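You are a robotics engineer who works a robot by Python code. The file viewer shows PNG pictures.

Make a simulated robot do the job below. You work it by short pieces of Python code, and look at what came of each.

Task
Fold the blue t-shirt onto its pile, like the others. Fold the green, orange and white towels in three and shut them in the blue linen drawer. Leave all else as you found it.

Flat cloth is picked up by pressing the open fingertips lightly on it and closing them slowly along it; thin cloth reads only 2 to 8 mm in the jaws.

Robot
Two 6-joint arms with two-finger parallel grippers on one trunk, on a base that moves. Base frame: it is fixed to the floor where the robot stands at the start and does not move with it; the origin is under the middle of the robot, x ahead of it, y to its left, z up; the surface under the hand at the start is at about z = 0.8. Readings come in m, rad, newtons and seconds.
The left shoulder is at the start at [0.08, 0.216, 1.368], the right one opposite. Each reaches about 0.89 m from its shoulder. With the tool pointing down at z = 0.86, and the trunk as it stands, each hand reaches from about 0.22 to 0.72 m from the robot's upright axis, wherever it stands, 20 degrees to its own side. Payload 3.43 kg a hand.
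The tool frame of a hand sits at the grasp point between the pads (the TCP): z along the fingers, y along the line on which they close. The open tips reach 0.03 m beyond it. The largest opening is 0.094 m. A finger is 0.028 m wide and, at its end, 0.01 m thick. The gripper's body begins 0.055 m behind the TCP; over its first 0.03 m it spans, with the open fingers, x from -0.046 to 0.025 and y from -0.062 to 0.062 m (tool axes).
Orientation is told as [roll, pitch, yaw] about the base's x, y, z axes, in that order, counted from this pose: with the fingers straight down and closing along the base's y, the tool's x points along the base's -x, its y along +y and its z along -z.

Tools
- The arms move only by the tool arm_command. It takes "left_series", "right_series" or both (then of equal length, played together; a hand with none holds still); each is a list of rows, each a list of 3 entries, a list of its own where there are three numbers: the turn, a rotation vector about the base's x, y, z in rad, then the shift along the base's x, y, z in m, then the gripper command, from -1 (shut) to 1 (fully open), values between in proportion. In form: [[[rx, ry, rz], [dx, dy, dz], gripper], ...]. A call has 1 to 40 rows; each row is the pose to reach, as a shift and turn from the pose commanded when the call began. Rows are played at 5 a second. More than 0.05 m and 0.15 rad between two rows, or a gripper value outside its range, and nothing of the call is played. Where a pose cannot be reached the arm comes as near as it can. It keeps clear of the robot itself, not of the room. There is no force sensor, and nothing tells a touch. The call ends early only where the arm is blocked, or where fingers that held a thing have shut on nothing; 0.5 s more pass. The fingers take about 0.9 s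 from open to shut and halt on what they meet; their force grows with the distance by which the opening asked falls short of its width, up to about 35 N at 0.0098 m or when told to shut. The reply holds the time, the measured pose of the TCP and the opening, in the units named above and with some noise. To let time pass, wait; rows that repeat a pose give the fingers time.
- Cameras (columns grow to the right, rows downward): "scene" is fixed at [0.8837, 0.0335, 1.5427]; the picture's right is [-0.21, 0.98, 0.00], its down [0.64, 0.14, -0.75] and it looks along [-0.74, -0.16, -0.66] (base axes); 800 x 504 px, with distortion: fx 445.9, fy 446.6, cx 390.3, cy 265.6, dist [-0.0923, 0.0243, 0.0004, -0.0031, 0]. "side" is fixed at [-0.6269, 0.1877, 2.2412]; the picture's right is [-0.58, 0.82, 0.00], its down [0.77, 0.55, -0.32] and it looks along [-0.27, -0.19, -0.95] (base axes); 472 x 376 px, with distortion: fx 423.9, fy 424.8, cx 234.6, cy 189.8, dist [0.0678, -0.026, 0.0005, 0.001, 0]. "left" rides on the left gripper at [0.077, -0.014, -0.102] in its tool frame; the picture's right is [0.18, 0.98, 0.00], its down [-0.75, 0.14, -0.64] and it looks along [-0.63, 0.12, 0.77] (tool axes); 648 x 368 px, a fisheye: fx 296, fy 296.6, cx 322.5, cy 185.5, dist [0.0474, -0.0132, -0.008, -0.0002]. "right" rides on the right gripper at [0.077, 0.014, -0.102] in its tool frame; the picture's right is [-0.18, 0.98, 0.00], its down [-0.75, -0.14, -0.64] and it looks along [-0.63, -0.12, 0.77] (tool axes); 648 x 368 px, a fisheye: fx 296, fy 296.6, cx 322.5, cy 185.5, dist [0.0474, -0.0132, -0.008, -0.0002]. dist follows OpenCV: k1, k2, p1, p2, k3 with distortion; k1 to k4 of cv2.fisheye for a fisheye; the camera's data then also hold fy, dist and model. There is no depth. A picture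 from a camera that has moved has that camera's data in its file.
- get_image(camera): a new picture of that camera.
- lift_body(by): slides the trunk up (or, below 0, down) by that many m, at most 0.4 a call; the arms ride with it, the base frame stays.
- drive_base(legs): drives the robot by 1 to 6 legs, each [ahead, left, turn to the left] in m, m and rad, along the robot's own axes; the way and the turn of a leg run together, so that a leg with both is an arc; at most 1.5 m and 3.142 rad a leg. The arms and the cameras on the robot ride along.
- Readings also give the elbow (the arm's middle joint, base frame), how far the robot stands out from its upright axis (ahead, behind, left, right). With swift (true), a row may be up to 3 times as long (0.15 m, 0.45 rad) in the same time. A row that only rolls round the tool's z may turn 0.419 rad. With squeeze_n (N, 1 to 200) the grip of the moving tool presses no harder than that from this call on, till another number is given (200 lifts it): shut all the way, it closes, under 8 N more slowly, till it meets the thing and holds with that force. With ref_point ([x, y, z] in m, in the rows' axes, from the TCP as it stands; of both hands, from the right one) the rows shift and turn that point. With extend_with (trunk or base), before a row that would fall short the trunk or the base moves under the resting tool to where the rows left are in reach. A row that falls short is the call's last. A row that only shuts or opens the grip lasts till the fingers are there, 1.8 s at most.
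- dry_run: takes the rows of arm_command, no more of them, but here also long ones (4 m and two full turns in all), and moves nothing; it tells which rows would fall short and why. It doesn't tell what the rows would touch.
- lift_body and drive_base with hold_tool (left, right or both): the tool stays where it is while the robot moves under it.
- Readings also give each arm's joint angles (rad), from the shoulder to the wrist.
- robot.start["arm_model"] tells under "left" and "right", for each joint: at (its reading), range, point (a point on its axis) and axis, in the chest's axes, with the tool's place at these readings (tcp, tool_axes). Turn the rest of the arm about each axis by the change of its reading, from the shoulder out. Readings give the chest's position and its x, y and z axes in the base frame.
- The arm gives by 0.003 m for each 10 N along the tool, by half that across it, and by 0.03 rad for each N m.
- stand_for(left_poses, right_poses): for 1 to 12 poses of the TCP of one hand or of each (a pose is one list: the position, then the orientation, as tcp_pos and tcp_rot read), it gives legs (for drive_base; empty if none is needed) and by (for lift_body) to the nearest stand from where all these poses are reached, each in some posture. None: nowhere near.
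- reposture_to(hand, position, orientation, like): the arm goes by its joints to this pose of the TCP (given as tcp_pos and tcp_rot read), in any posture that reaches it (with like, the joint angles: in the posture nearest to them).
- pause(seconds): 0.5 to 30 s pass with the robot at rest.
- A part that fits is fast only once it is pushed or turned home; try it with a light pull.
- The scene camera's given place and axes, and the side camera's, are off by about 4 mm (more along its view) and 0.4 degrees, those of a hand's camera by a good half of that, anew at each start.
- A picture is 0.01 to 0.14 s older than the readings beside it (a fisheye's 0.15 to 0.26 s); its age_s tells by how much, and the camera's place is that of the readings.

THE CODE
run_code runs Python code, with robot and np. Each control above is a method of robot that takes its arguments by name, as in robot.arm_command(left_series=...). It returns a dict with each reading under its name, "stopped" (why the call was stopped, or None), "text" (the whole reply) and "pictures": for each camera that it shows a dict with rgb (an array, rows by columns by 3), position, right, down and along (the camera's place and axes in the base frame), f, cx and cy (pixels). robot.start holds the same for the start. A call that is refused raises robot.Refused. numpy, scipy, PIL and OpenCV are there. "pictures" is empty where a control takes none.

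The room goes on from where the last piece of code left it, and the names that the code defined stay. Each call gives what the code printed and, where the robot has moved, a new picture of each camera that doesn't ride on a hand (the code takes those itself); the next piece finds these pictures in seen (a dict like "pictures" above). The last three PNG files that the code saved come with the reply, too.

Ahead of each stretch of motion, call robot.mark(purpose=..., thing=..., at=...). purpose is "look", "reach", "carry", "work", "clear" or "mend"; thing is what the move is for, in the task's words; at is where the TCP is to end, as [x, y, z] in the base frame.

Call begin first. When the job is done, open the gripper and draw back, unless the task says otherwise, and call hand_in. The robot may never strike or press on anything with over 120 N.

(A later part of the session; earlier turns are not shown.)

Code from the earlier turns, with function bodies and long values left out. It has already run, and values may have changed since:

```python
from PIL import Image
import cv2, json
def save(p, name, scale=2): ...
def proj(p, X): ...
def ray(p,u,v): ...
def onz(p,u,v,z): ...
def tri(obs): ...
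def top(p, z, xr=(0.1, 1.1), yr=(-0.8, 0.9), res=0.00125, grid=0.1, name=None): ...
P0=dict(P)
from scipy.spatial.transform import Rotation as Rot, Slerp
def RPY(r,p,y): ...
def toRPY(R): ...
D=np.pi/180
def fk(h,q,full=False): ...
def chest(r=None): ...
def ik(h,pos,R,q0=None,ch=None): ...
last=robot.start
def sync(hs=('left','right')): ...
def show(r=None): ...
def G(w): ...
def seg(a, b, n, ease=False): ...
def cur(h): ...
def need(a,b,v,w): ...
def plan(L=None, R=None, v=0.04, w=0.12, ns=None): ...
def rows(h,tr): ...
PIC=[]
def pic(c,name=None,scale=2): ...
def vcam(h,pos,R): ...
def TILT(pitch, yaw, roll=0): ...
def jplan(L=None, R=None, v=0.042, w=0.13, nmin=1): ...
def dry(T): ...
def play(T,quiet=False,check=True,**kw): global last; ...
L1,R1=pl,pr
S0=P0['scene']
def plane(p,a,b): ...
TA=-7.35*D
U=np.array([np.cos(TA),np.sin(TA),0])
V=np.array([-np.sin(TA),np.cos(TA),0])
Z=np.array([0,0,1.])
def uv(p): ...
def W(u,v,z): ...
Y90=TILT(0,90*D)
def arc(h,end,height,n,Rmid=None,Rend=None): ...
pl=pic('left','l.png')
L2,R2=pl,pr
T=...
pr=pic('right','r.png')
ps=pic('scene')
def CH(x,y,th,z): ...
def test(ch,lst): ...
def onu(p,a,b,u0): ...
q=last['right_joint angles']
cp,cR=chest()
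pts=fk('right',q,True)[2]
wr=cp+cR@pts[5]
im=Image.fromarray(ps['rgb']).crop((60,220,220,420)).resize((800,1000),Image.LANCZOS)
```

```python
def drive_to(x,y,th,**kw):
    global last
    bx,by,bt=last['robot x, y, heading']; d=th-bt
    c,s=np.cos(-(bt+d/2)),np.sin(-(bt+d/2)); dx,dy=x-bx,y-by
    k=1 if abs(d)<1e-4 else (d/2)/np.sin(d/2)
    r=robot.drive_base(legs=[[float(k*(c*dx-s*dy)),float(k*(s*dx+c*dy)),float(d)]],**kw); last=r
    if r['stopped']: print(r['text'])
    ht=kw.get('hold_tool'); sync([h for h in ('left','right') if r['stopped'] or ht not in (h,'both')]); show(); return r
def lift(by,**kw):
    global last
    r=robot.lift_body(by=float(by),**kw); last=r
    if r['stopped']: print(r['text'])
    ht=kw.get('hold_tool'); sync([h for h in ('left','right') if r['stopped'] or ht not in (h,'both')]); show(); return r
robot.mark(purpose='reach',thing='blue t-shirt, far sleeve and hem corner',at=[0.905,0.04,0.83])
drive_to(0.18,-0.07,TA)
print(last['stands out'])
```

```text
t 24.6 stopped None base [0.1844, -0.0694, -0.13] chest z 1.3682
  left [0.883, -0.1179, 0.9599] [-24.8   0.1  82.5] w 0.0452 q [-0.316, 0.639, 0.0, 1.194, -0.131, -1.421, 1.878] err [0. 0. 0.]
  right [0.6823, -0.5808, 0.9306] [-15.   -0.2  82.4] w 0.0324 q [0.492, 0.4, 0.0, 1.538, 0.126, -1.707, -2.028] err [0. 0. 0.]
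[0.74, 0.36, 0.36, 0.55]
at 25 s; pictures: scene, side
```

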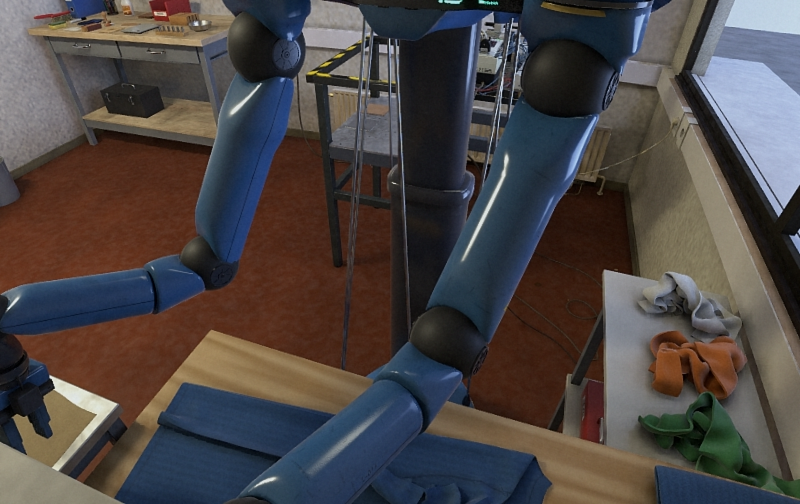

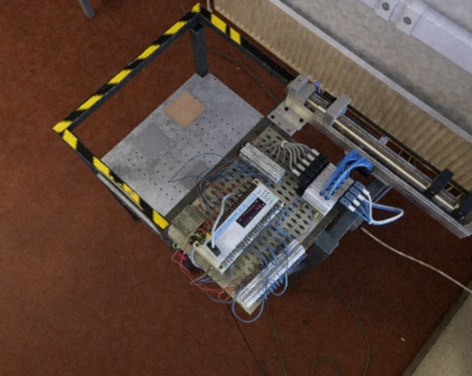

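```python
T=jplan(L=([0.908,0.04,0.945],Y90,G(0.046)),R=([0.844,-0.445,0.945],Y90,G(0.032)),v=0.04)
print(len(T['left']),max(p[2] for p,_,_ in T['left']),max(p[2] for p,_,_ in T['right']),min(p[2] for p,_,_ in T['right']))
play(T)
lift(-0.09)
pl=pic('left','l.png'); pr=pic('right','r.png')
print(onz(pr,0,0,0.802))
top(pr,0.803,xr=(0.7,0.95),yr=(-0.55,-0.3),res=0.0004,grid=0.05,name='a.png')
```

```text
6 0.9538344485462231 0.945 0.9264329865545228
t 26.3 stopped None base [0.1844, -0.0695, -0.13] chest z 1.3682
  left [0.9081, 0.0392, 0.9454] [-0.1  0.  90.1] w 0.0452 q [-0.024, 0.89, 0.0, 0.738, 0.0, -1.627, 1.724] err [ 0.1 -0.8  0.4]
  right [0.8435, -0.4456, 0.9447] [-0.1  0.  89.9] w 0.0324 q [0.117, 0.902, 0.0, 0.712, 0.0, -1.614, -1.815] err [-0.5 -0.6 -0.3]
t 28.0 stopped None base [0.1844, -0.0695, -0.13] chest z 1.2782
  left [0.9085, 0.0397, 0.8553] [ 0.  0. 90.] w 0.0452 q [-0.024, 0.894, 0.0, 0.73, 0.0, -1.625, 1.724] err [0. 0. 0.]
  right [0.8442, -0.4456, 0.8556] [-0.1  0.  89.9] w 0.0324 q [0.119, 0.908, 0.0, 0.705, 0.002, -1.611, -1.815] err [0. 0. 0.]
[ 1.0487322  -0.60840352  0.802     ]
at 28 s; pictures: scene, side, l.png, r.png, a.png
```

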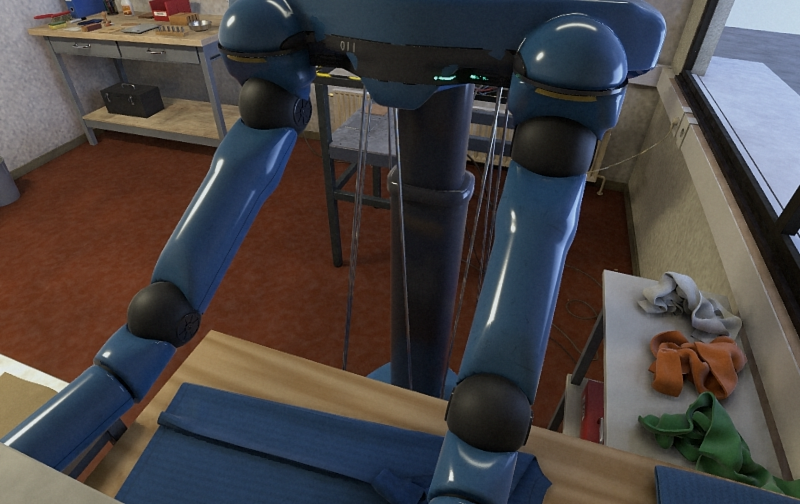

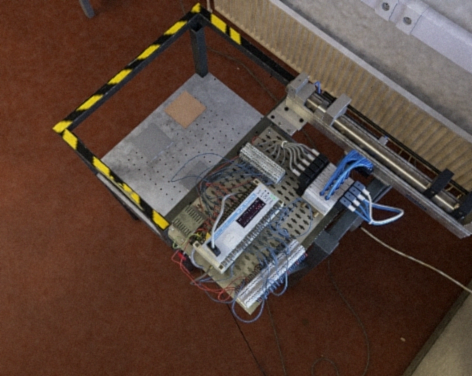

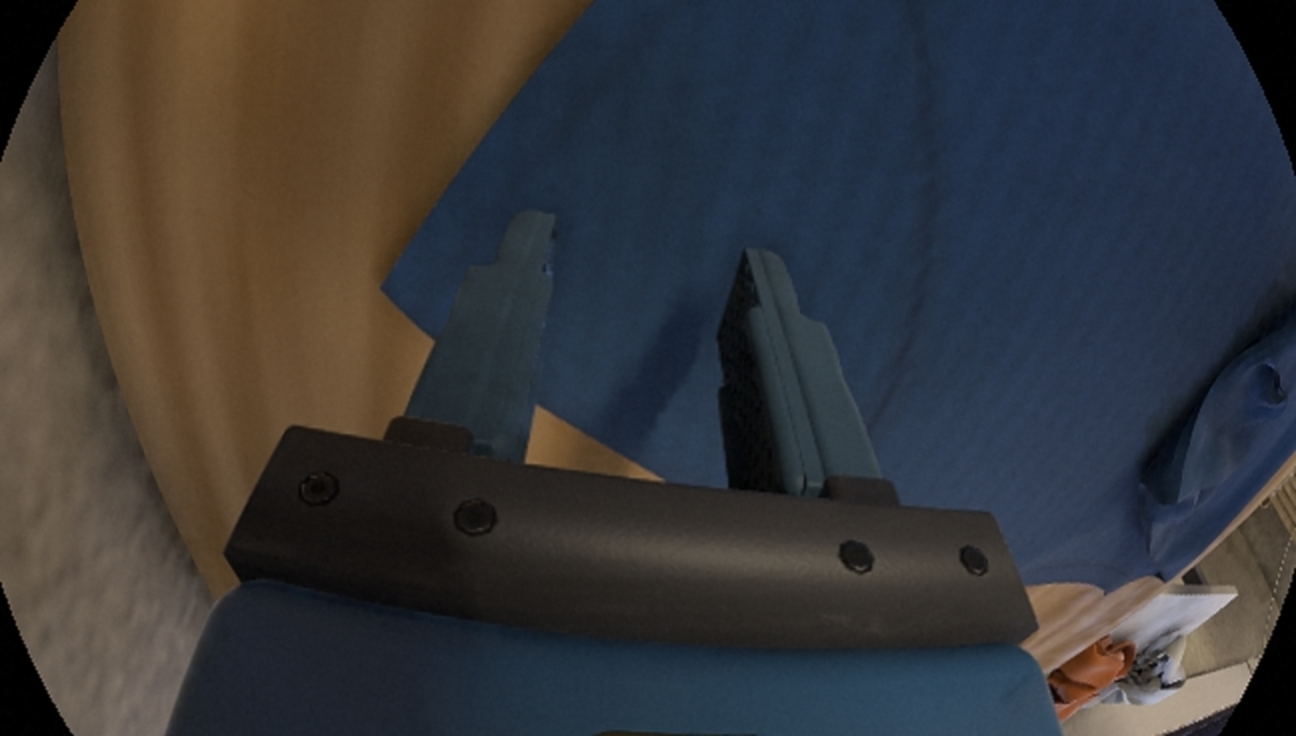

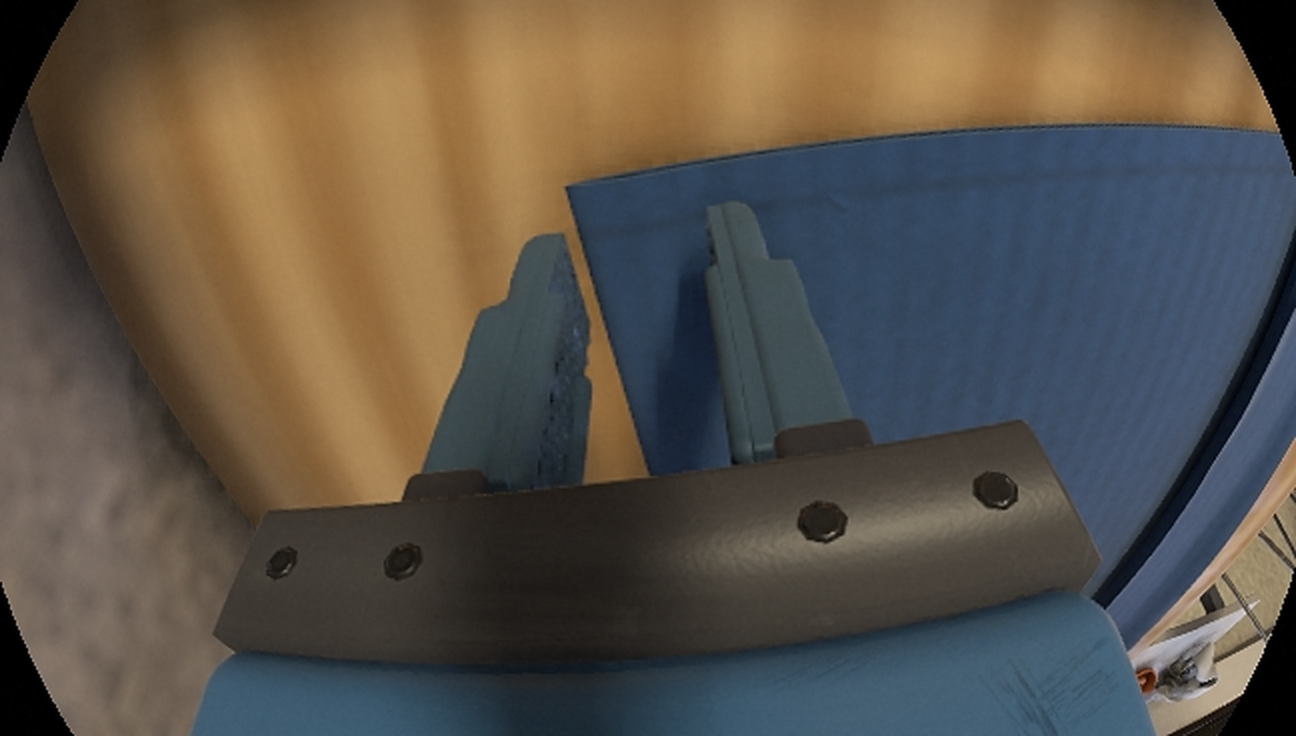

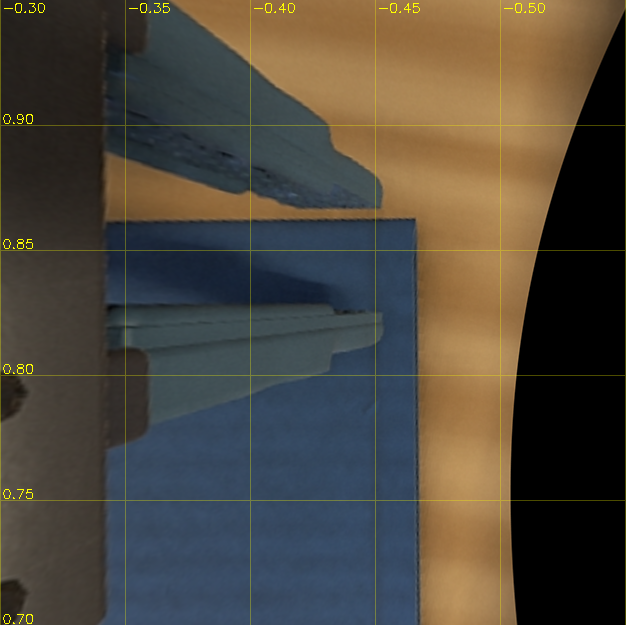

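```python
T=plan(L=[([0.908,0.04,0.838],Y90,None),([0.908,0.04,0.8303],None,None),([0.888,0.04,0.8303],None,-1),(None,None,None)],
       R=[([0.840,-0.447,0.838],Y90,None),([0.840,-0.447,0.8303],None,None),([0.826,-0.447,0.8303],None,-1),(None,None,None)],v=[0.02,0.005,0.02,0.02],ns=[1,2,6,1])
play(T)
pl=pic('left','l.png'); pr=pic('right','r.png')
T={'left':arc('left',[0.619,0.04,0.858],0.095,16,Rmid=TILT(-22*D,90*D),Rend=TILT(-12*D,90*D)),'right':arc('right',[0.679,-0.447,0.848],0.055,16,Rmid=TILT(-8*D,90*D),Rend=TILT(-5*D,90*D))}
print(dry(T))
```

```text
t 30.6 stopped None base [0.1845, -0.0695, -0.13] chest z 1.2782
  left [0.8884, 0.04, 0.8326] [-0.3  0.  90. ] w 0.0031 q [-0.03, 0.798, 0.0, 0.846, 0.0, -1.637, 1.73] err [0.4 0.  2.3]
  right [0.8271, -0.4465, 0.8331] [-0.1  0.2 89.9] w 0.0 q [0.126, 0.829, 0.0, 0.785, -0.003, -1.613, -1.824] err [1.1 0.5 2.8]
left hand would fall short: row 10, 11, 12, 13 (row 10: joint 5 at its end (1 is at the shoulder); short by 0.009 m and 0.017 rad; another posture of the arm reaches the last pose; with extend_with the robot looks for a place from which the rows are in reach)
at 31 s; pictures: scene, side, l.png, r.png
```

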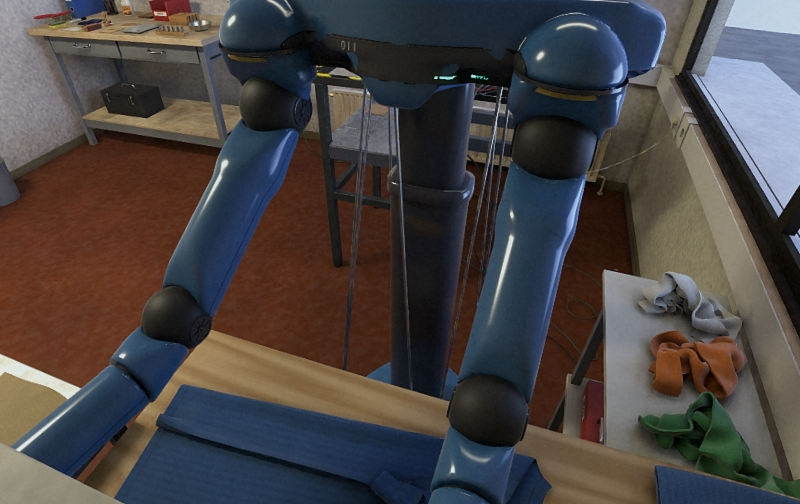

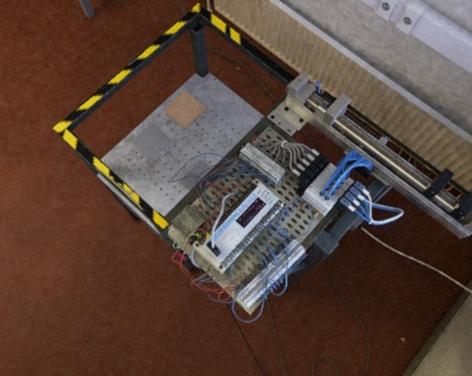

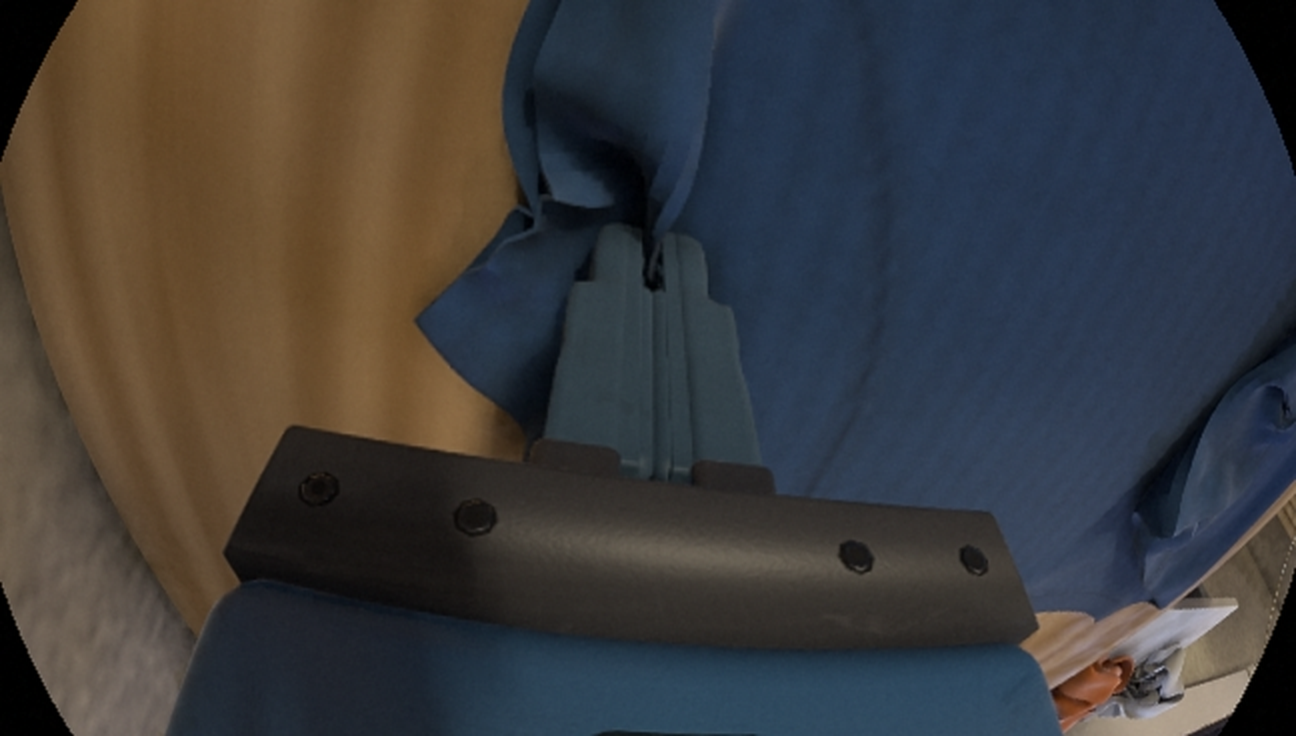

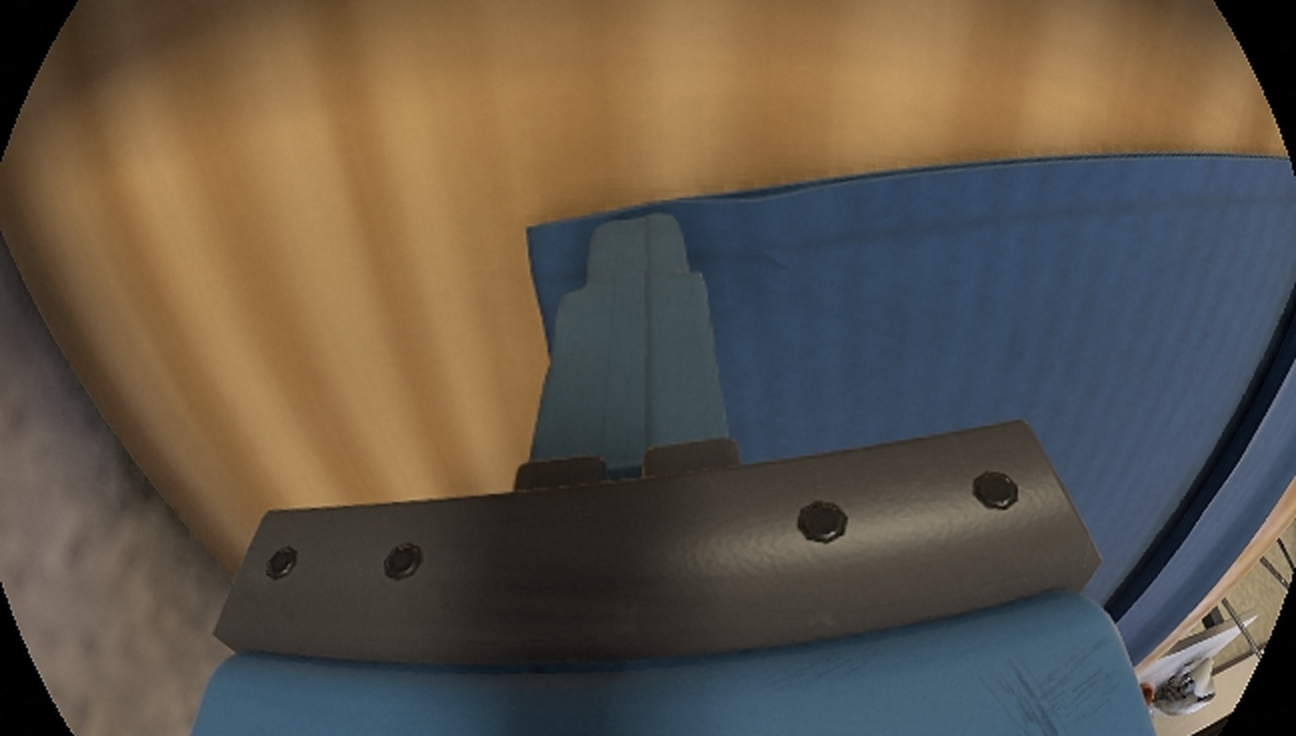

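```python
c=onz(pr,527/2,228/2,0.803); print(c, onz(pr,548/2,350/2,0.803))
x0=c[0]-0.009-0.022
robot.mark(purpose='mend',thing='blue t-shirt: pinch the far hem corner again',at=[x0-0.019,-0.444,0.83])
T=plan(R=[([0.826,-0.446,0.842],None,None),([x0,-0.444,0.843],None,G(0.044)),([x0,-0.444,0.8303],None,None),([x0-0.019,-0.444,0.8303],None,-1),(None,None,None)],v=[0.02,0.02,0.005,0.02,0.02],ns=[1,3,3,8,1])
play(T)
pr=pic('right','r.png')
```

```text
[ 0.85259172 -0.46641356  0.803     ] [ 0.8579798  -0.42863583  0.803     ]
t 34.0 stopped None base [0.1844, -0.0695, -0.13] chest z 1.2782
  left [0.8883, 0.0399, 0.8325] [-0.3  0.  90. ] w 0.0031 q [-0.03, 0.798, 0.0, 0.845, -0.002, -1.639, 1.73] err [ 0.3 -0.1  2.2]
  right [0.803, -0.4436, 0.8331] [-0.1  0.1 90.2] w 0.0039 q [0.131, 0.723, 0.0, 0.984, 0.0, -1.707, -1.833] err [0.4 0.4 2.8]
at 34 s; pictures: scene, side, r.png
```

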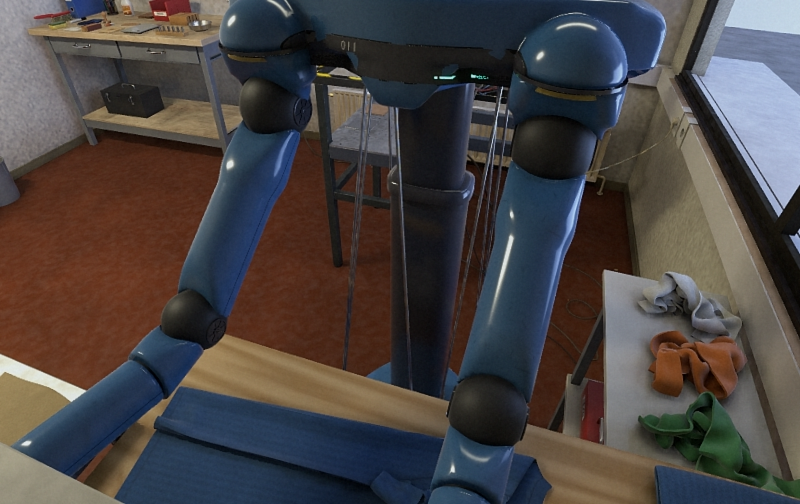

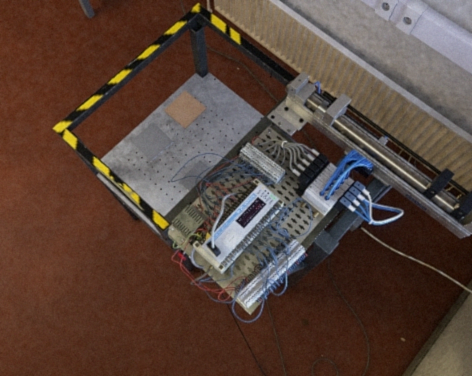

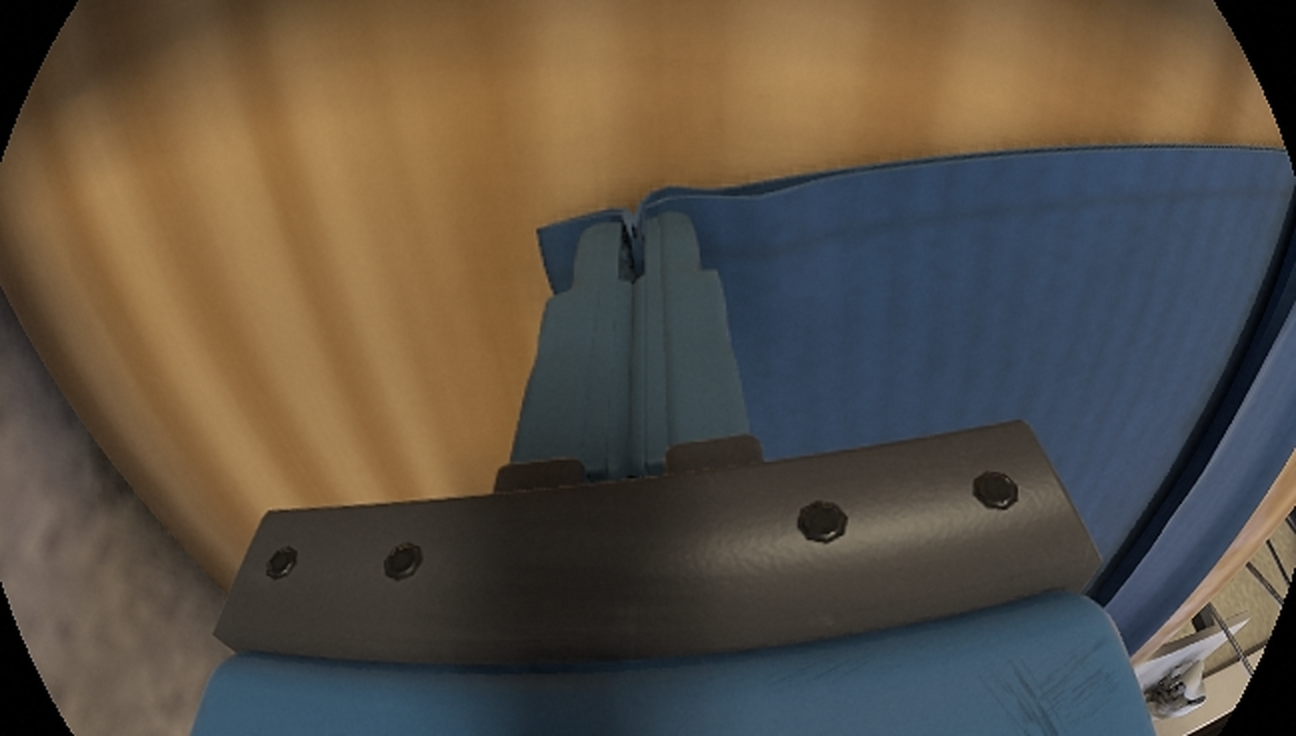

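```python
ps=pic('scene')
top(ps,0.806,xr=(0.35,0.75),yr=(-0.6,0.5),res=0.0008,grid=0.05,name='a.png')
a=onz(ps,180,387,0.806); b=onz(PIC[20],184,383,0.806); print(a,b)
T={'left':arc('left',[0.619,0.04,0.858],0.09,16,Rmid=TILT(-27*D,90*D),Rend=TILT(-14*D,90*D)),'right':arc('right',[0.712,-0.444,0.848],0.034,16,Rmid=TILT(-5*D,90*D),Rend=TILT(-3*D,90*D))}
robot.mark(purpose='work',thing='blue t-shirt: fold the far side in',at=[0.619,0.04,0.858])
play(T)
pl=pic('left','l.png'); pr=pic('right','r.png')
```

```text
[ 0.49164548 -0.46800797  0.806     ] [ 0.48147968 -0.46517494  0.806     ]
t 37.5 stopped None base [0.1844, -0.0695, -0.13] chest z 1.2782
  left [0.6187, 0.04, 0.8571] [-13.9   0.1  90.1] w 0.0031 q [-0.199, -0.08, 0.0, 2.229, -0.082, -1.916, 1.864] err [-0.3  0.  -0.9]
  right [0.7114, -0.4437, 0.847] [-3.1 -0.2 90.3] w 0.0039 q [0.187, 0.421, 0.0, 1.55, 0.023, -1.92, -1.883] err [-0.6  0.3 -1. ]
at 38 s; pictures: scene, side, a.png, l.png, r.png
```

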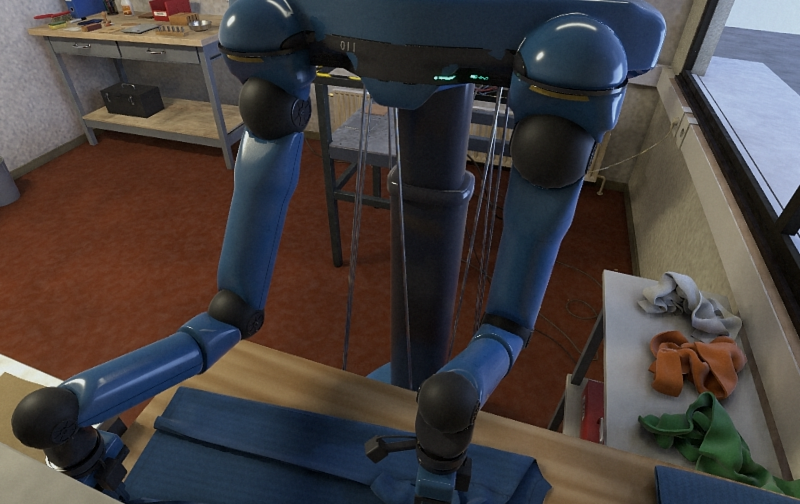

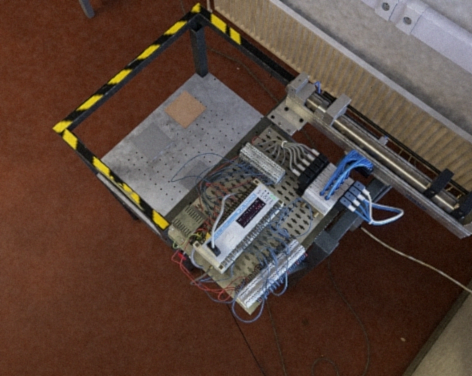

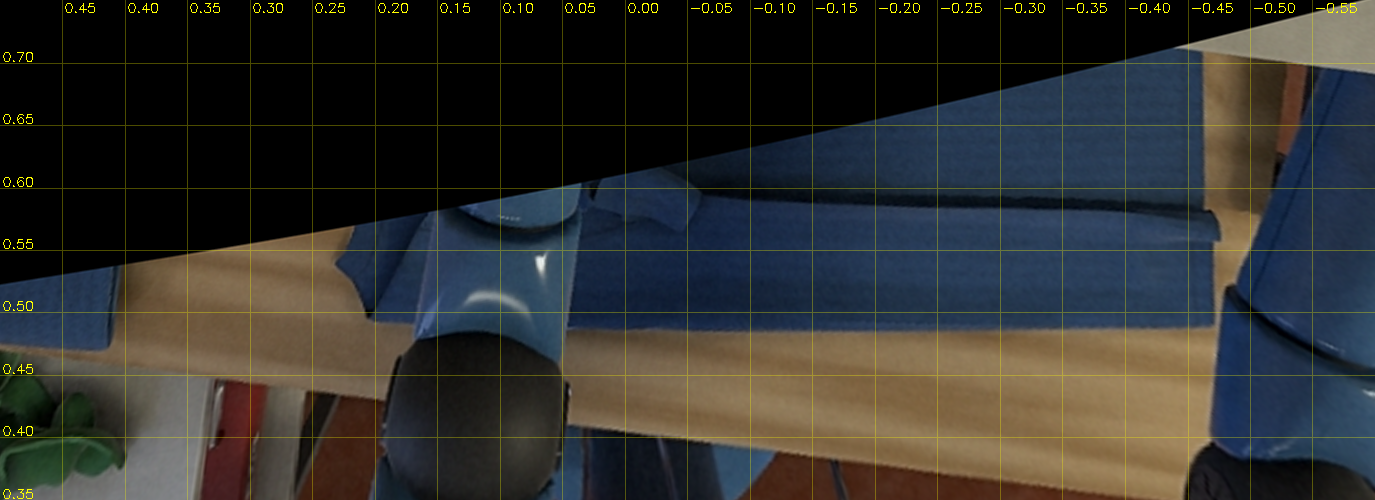

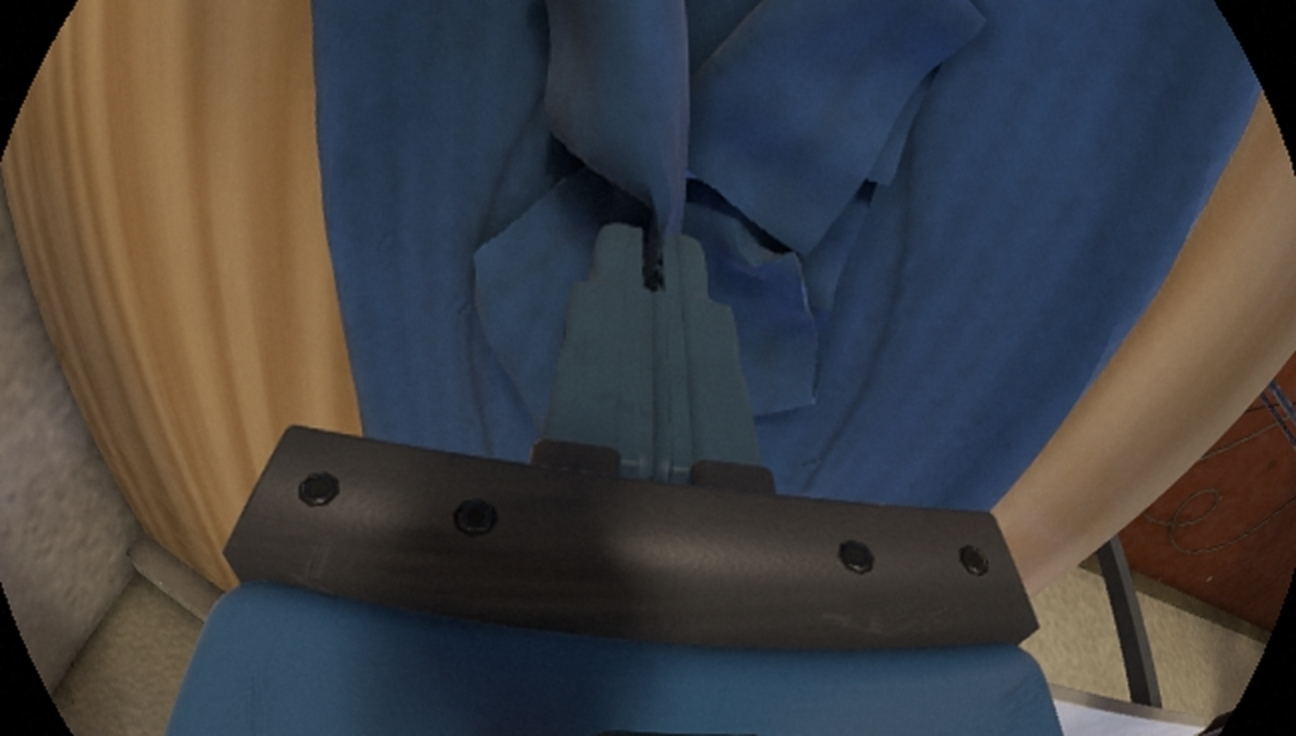

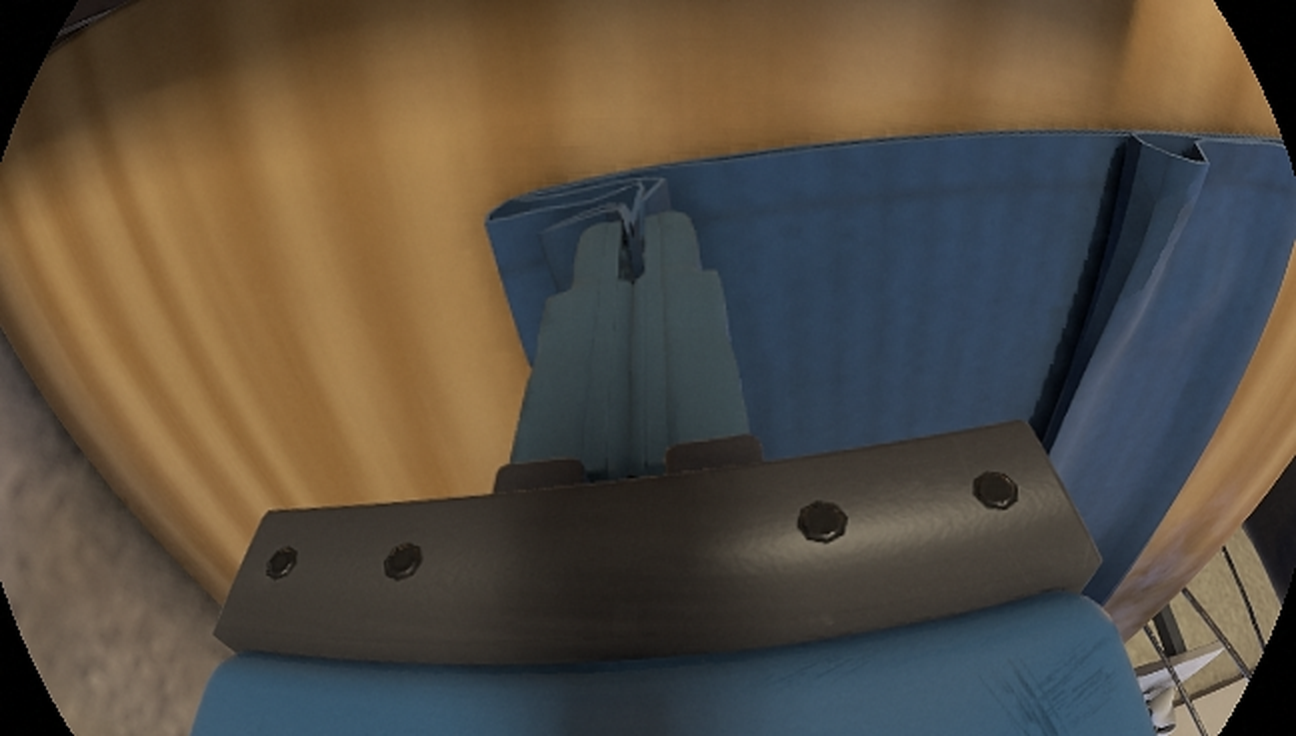

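```python
for nm,p,pts in [('L far',pl,[(313,10),(325,200),(358,420)]),('L near',pl,[(1255,100),(1130,340),(1000,505)]),('R far',pr,[(488,220),(528,365)]),('R near',pr,[(1285,310),(1130,560)])]:
    print(nm,[np.round(onz(p,a/2,b/2,0.807)[:2],3) for a,b in pts])
```

```text
L far [array([ 0.749, -0.009]), array([0.747, 0.057]), array([0.747, 0.168])]
L near [array([ 0.479, -0.064]), array([0.479, 0.02 ]), array([0.48, 0.1 ])]
R far [array([ 0.753, -0.462]), array([ 0.757, -0.412])]
R near [array([ 0.457, -0.402]), array([ 0.468, -0.226])]
at 38 s; pictures: none, as the robot has not moved
```

```python
robot.mark(purpose='clear',thing='blue t-shirt, far side',at=[0.60,0.06,0.97])
T=plan(L=[([0.610,0.04,0.860],None,G(0.024)),([0.585,0.04,0.872],TILT(-22*D,90*D),G(0.04)),([0.60,0.07,0.97],TILT(-40*D,90*D),G(0.045))],
       R=[([0.703,-0.444,0.851],None,G(0.024)),([0.655,-0.444,0.854],TILT(-10*D,90*D),G(0.04)),([0.66,-0.40,0.97],TILT(-33*D,90*D),G(0.045))],v=[0.02,0.018,0.04],ns=[2,3,3])
print(dry(T))
play(T)
pl=pic('left','l.png'); pr=pic('right','r.png')
```

```text
left hand would fall short: row 8, 9 (row 8: joint 3 at its end (1 is at the shoulder); short by 0.012 m and 0.035 rad; the last pose is in reach with the trunk moved by 0.05 m; with extend_with the robot looks for a place from which the rows are in reach)
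Traceback (most recent call last):
  File "code26", line 6, in <module>
    play(T)
    ~~~~^^^
  File "code7", line 7, in play
    if 'every row is in reach' not in t: raise RuntimeError('not played: '+t)
                                         ^^^^^^^^^^^^^^^^^^^^^^^^^^^^^^^^^^^^
RuntimeError: not played: left hand would fall short: row 8, 9 (row 8: joint 3 at its end (1 is at the shoulder); short by 0.012 m and 0.035 rad; the last pose is in reach with the trunk moved by 0.05 m; with extend_with the robot looks for a place from which the rows are in reach)
at 38 s; pictures: scene, side
```

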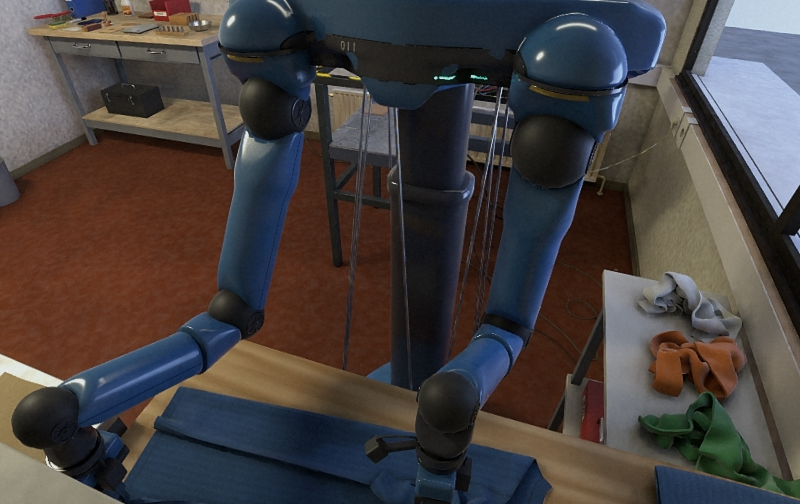

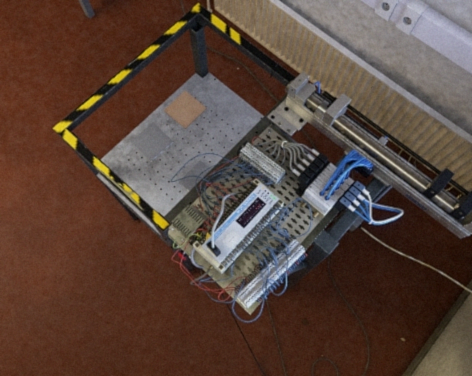

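```python
T=plan(L=[([0.610,0.04,0.860],None,G(0.024)),([0.585,0.04,0.872],TILT(-22*D,90*D),G(0.04))],
       R=[([0.703,-0.444,0.851],None,G(0.024)),([0.655,-0.444,0.854],TILT(-10*D,90*D),G(0.04))],v=[0.02,0.018],ns=[2,3])
play(T)
lift(0.16)
pl=pic('left','l.png'); pr=pic('right','r.png'); ps=pic('scene')
top(pl,0.808,xr=(0.4,0.85),yr=(-0.1,0.35),res=0.0006,grid=0.05,name='a.png')
```

```text
t 39.6 stopped None base [0.1844, -0.0695, -0.13] chest z 1.2782
  left [0.5847, 0.0396, 0.8715] [-21.9  -0.1  90.1] w 0.0398 q [-0.286, -0.232, 0.0, 2.389, -0.157, -1.803, 1.923] err [-0.3 -0.4 -0.5]
  right [0.6547, -0.4434, 0.8533] [-9.9  0.1 90.2] w 0.0398 q [0.246, 0.225, 0.0, 1.854, 0.066, -1.916, -1.92] err [-0.3  0.6 -0.7]
t 42.1 stopped None base [0.1844, -0.0695, -0.13] chest z 1.438
  left [0.585, 0.0403, 1.0308] [-21.8  -0.1  90.1] w 0.0398 q [-0.283, -0.234, 0.0, 2.388, -0.155, -1.801, 1.92] err [0. 0. 0.]
  right [0.6551, -0.4435, 1.0128] [-9.8  0.  90.2] w 0.0398 q [0.246, 0.225, 0.0, 1.852, 0.066, -1.916, -1.92] err [0. 0. 0.]
at 42 s; pictures: scene, side, l.png, r.png, a.png
```

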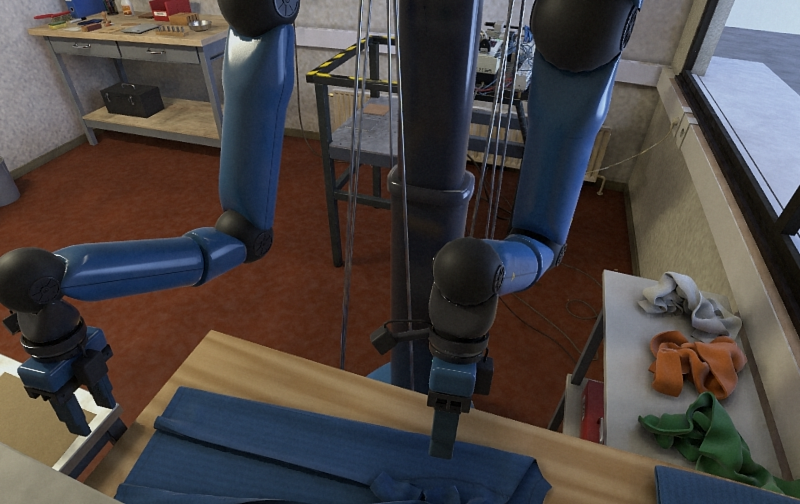

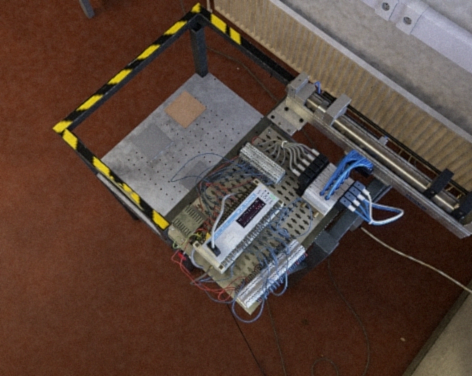

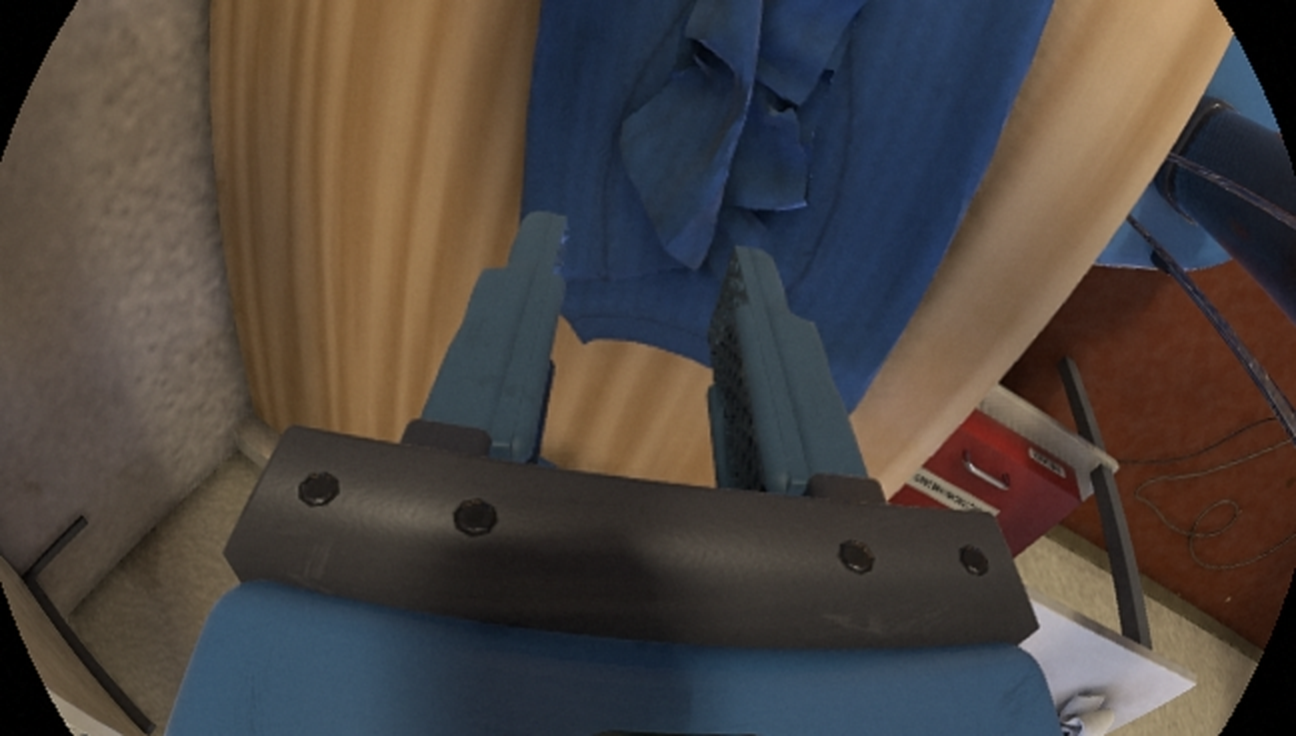

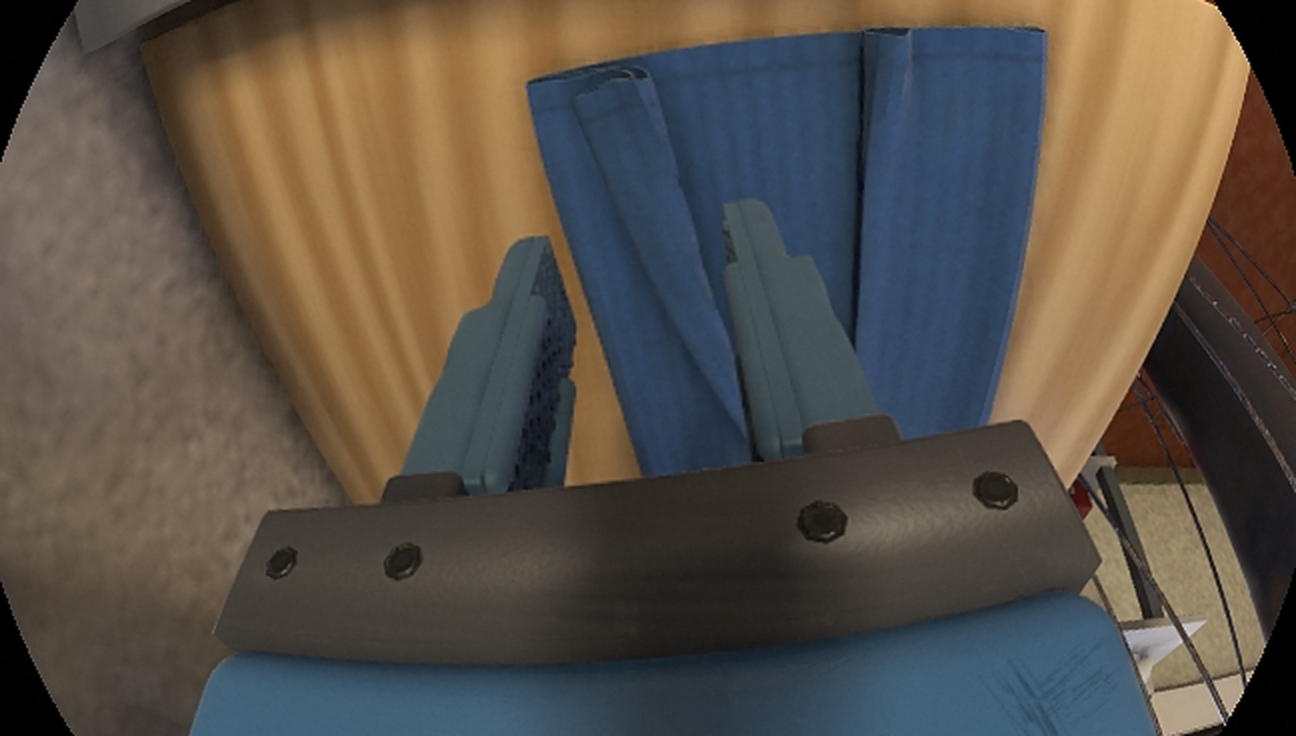

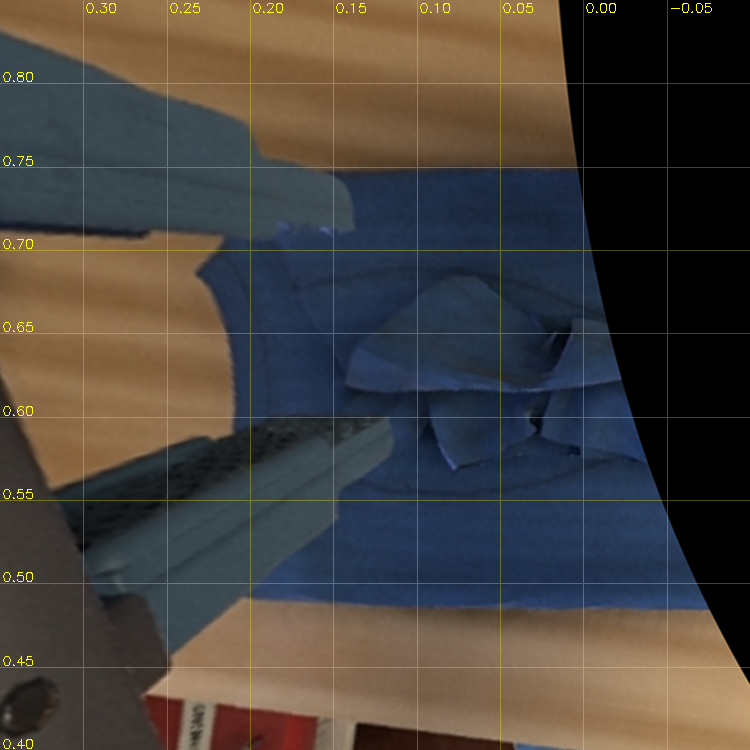

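```python
L3,R3=pl,pr
def view(p,origin,ax,ay,ar,br,res=0.001,grid=0.05):
    # picture of a plane: columns along ax, rows against ay
    a=np.arange(ar[0],ar[1],res); b=np.arange(br[1],br[0],-res); A,B=np.meshgrid(a,b)
    Wp=np.asarray(origin)+A[...,None]*np.asarray(ax)+B[...,None]*np.asarray(ay)
    q=proj(p,Wp).astype(np.float32); im=np.ascontiguousarray(cv2.remap(p['rgb'],q[...,0],q[...,1],cv2.INTER_CUBIC))
    if grid:
        ov=im.copy(); xs=np.arange(np.ceil(ar[0]/grid-1e-6)*grid,ar[1],grid); ys=np.arange(np.ceil(br[0]/grid-1e-6)*grid,br[1],grid)
        for x in xs: c=int(round((x-ar[0])/res)); cv2.line(ov,(c,0),(c,im.shape[0]),(255,255,0),1)
        for y in ys: r=int(round((br[1]-y)/res)); cv2.line(ov,(0,r),(im.shape[1],r),(255,255,0),1)
        im=cv2.addWeighted(ov,0.25,im,0.75,0)
        for x in xs: cv2.putText(im,'%.2f'%x,(int((x-ar[0])/res)+2,12),0,0.4,(255,255,0),1)
        for y in ys: cv2.putText(im,'%.2f'%y,(2,int((br[1]-y)/res)-2),0,0.4,(255,255,0),1)
    return im
def out(ims,name,horiz=True):
    if not isinstance(ims,list): ims=[ims]
    Image.fromarray(np.hstack(ims) if horiz else np.vstack(ims)).save(name)
ims=[view(p,V*0.78,U,Z,(-0.2,1.15),(0.68,1.0),0.0011) for p in (S0,L1,P0['left'],L2)]
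out(ims,'a.png',False)
for p in (S0,L1,P0['left'],L2): print(uv(p['position']),p['position'][2])
```

```text
[0.8722 0.1463] 1.5427
[0.4836 0.2584] 1.212
[0.3317 0.1952] 1.0001
[0.6694 0.0499] 1.059
at 42 s; pictures: a.png
```

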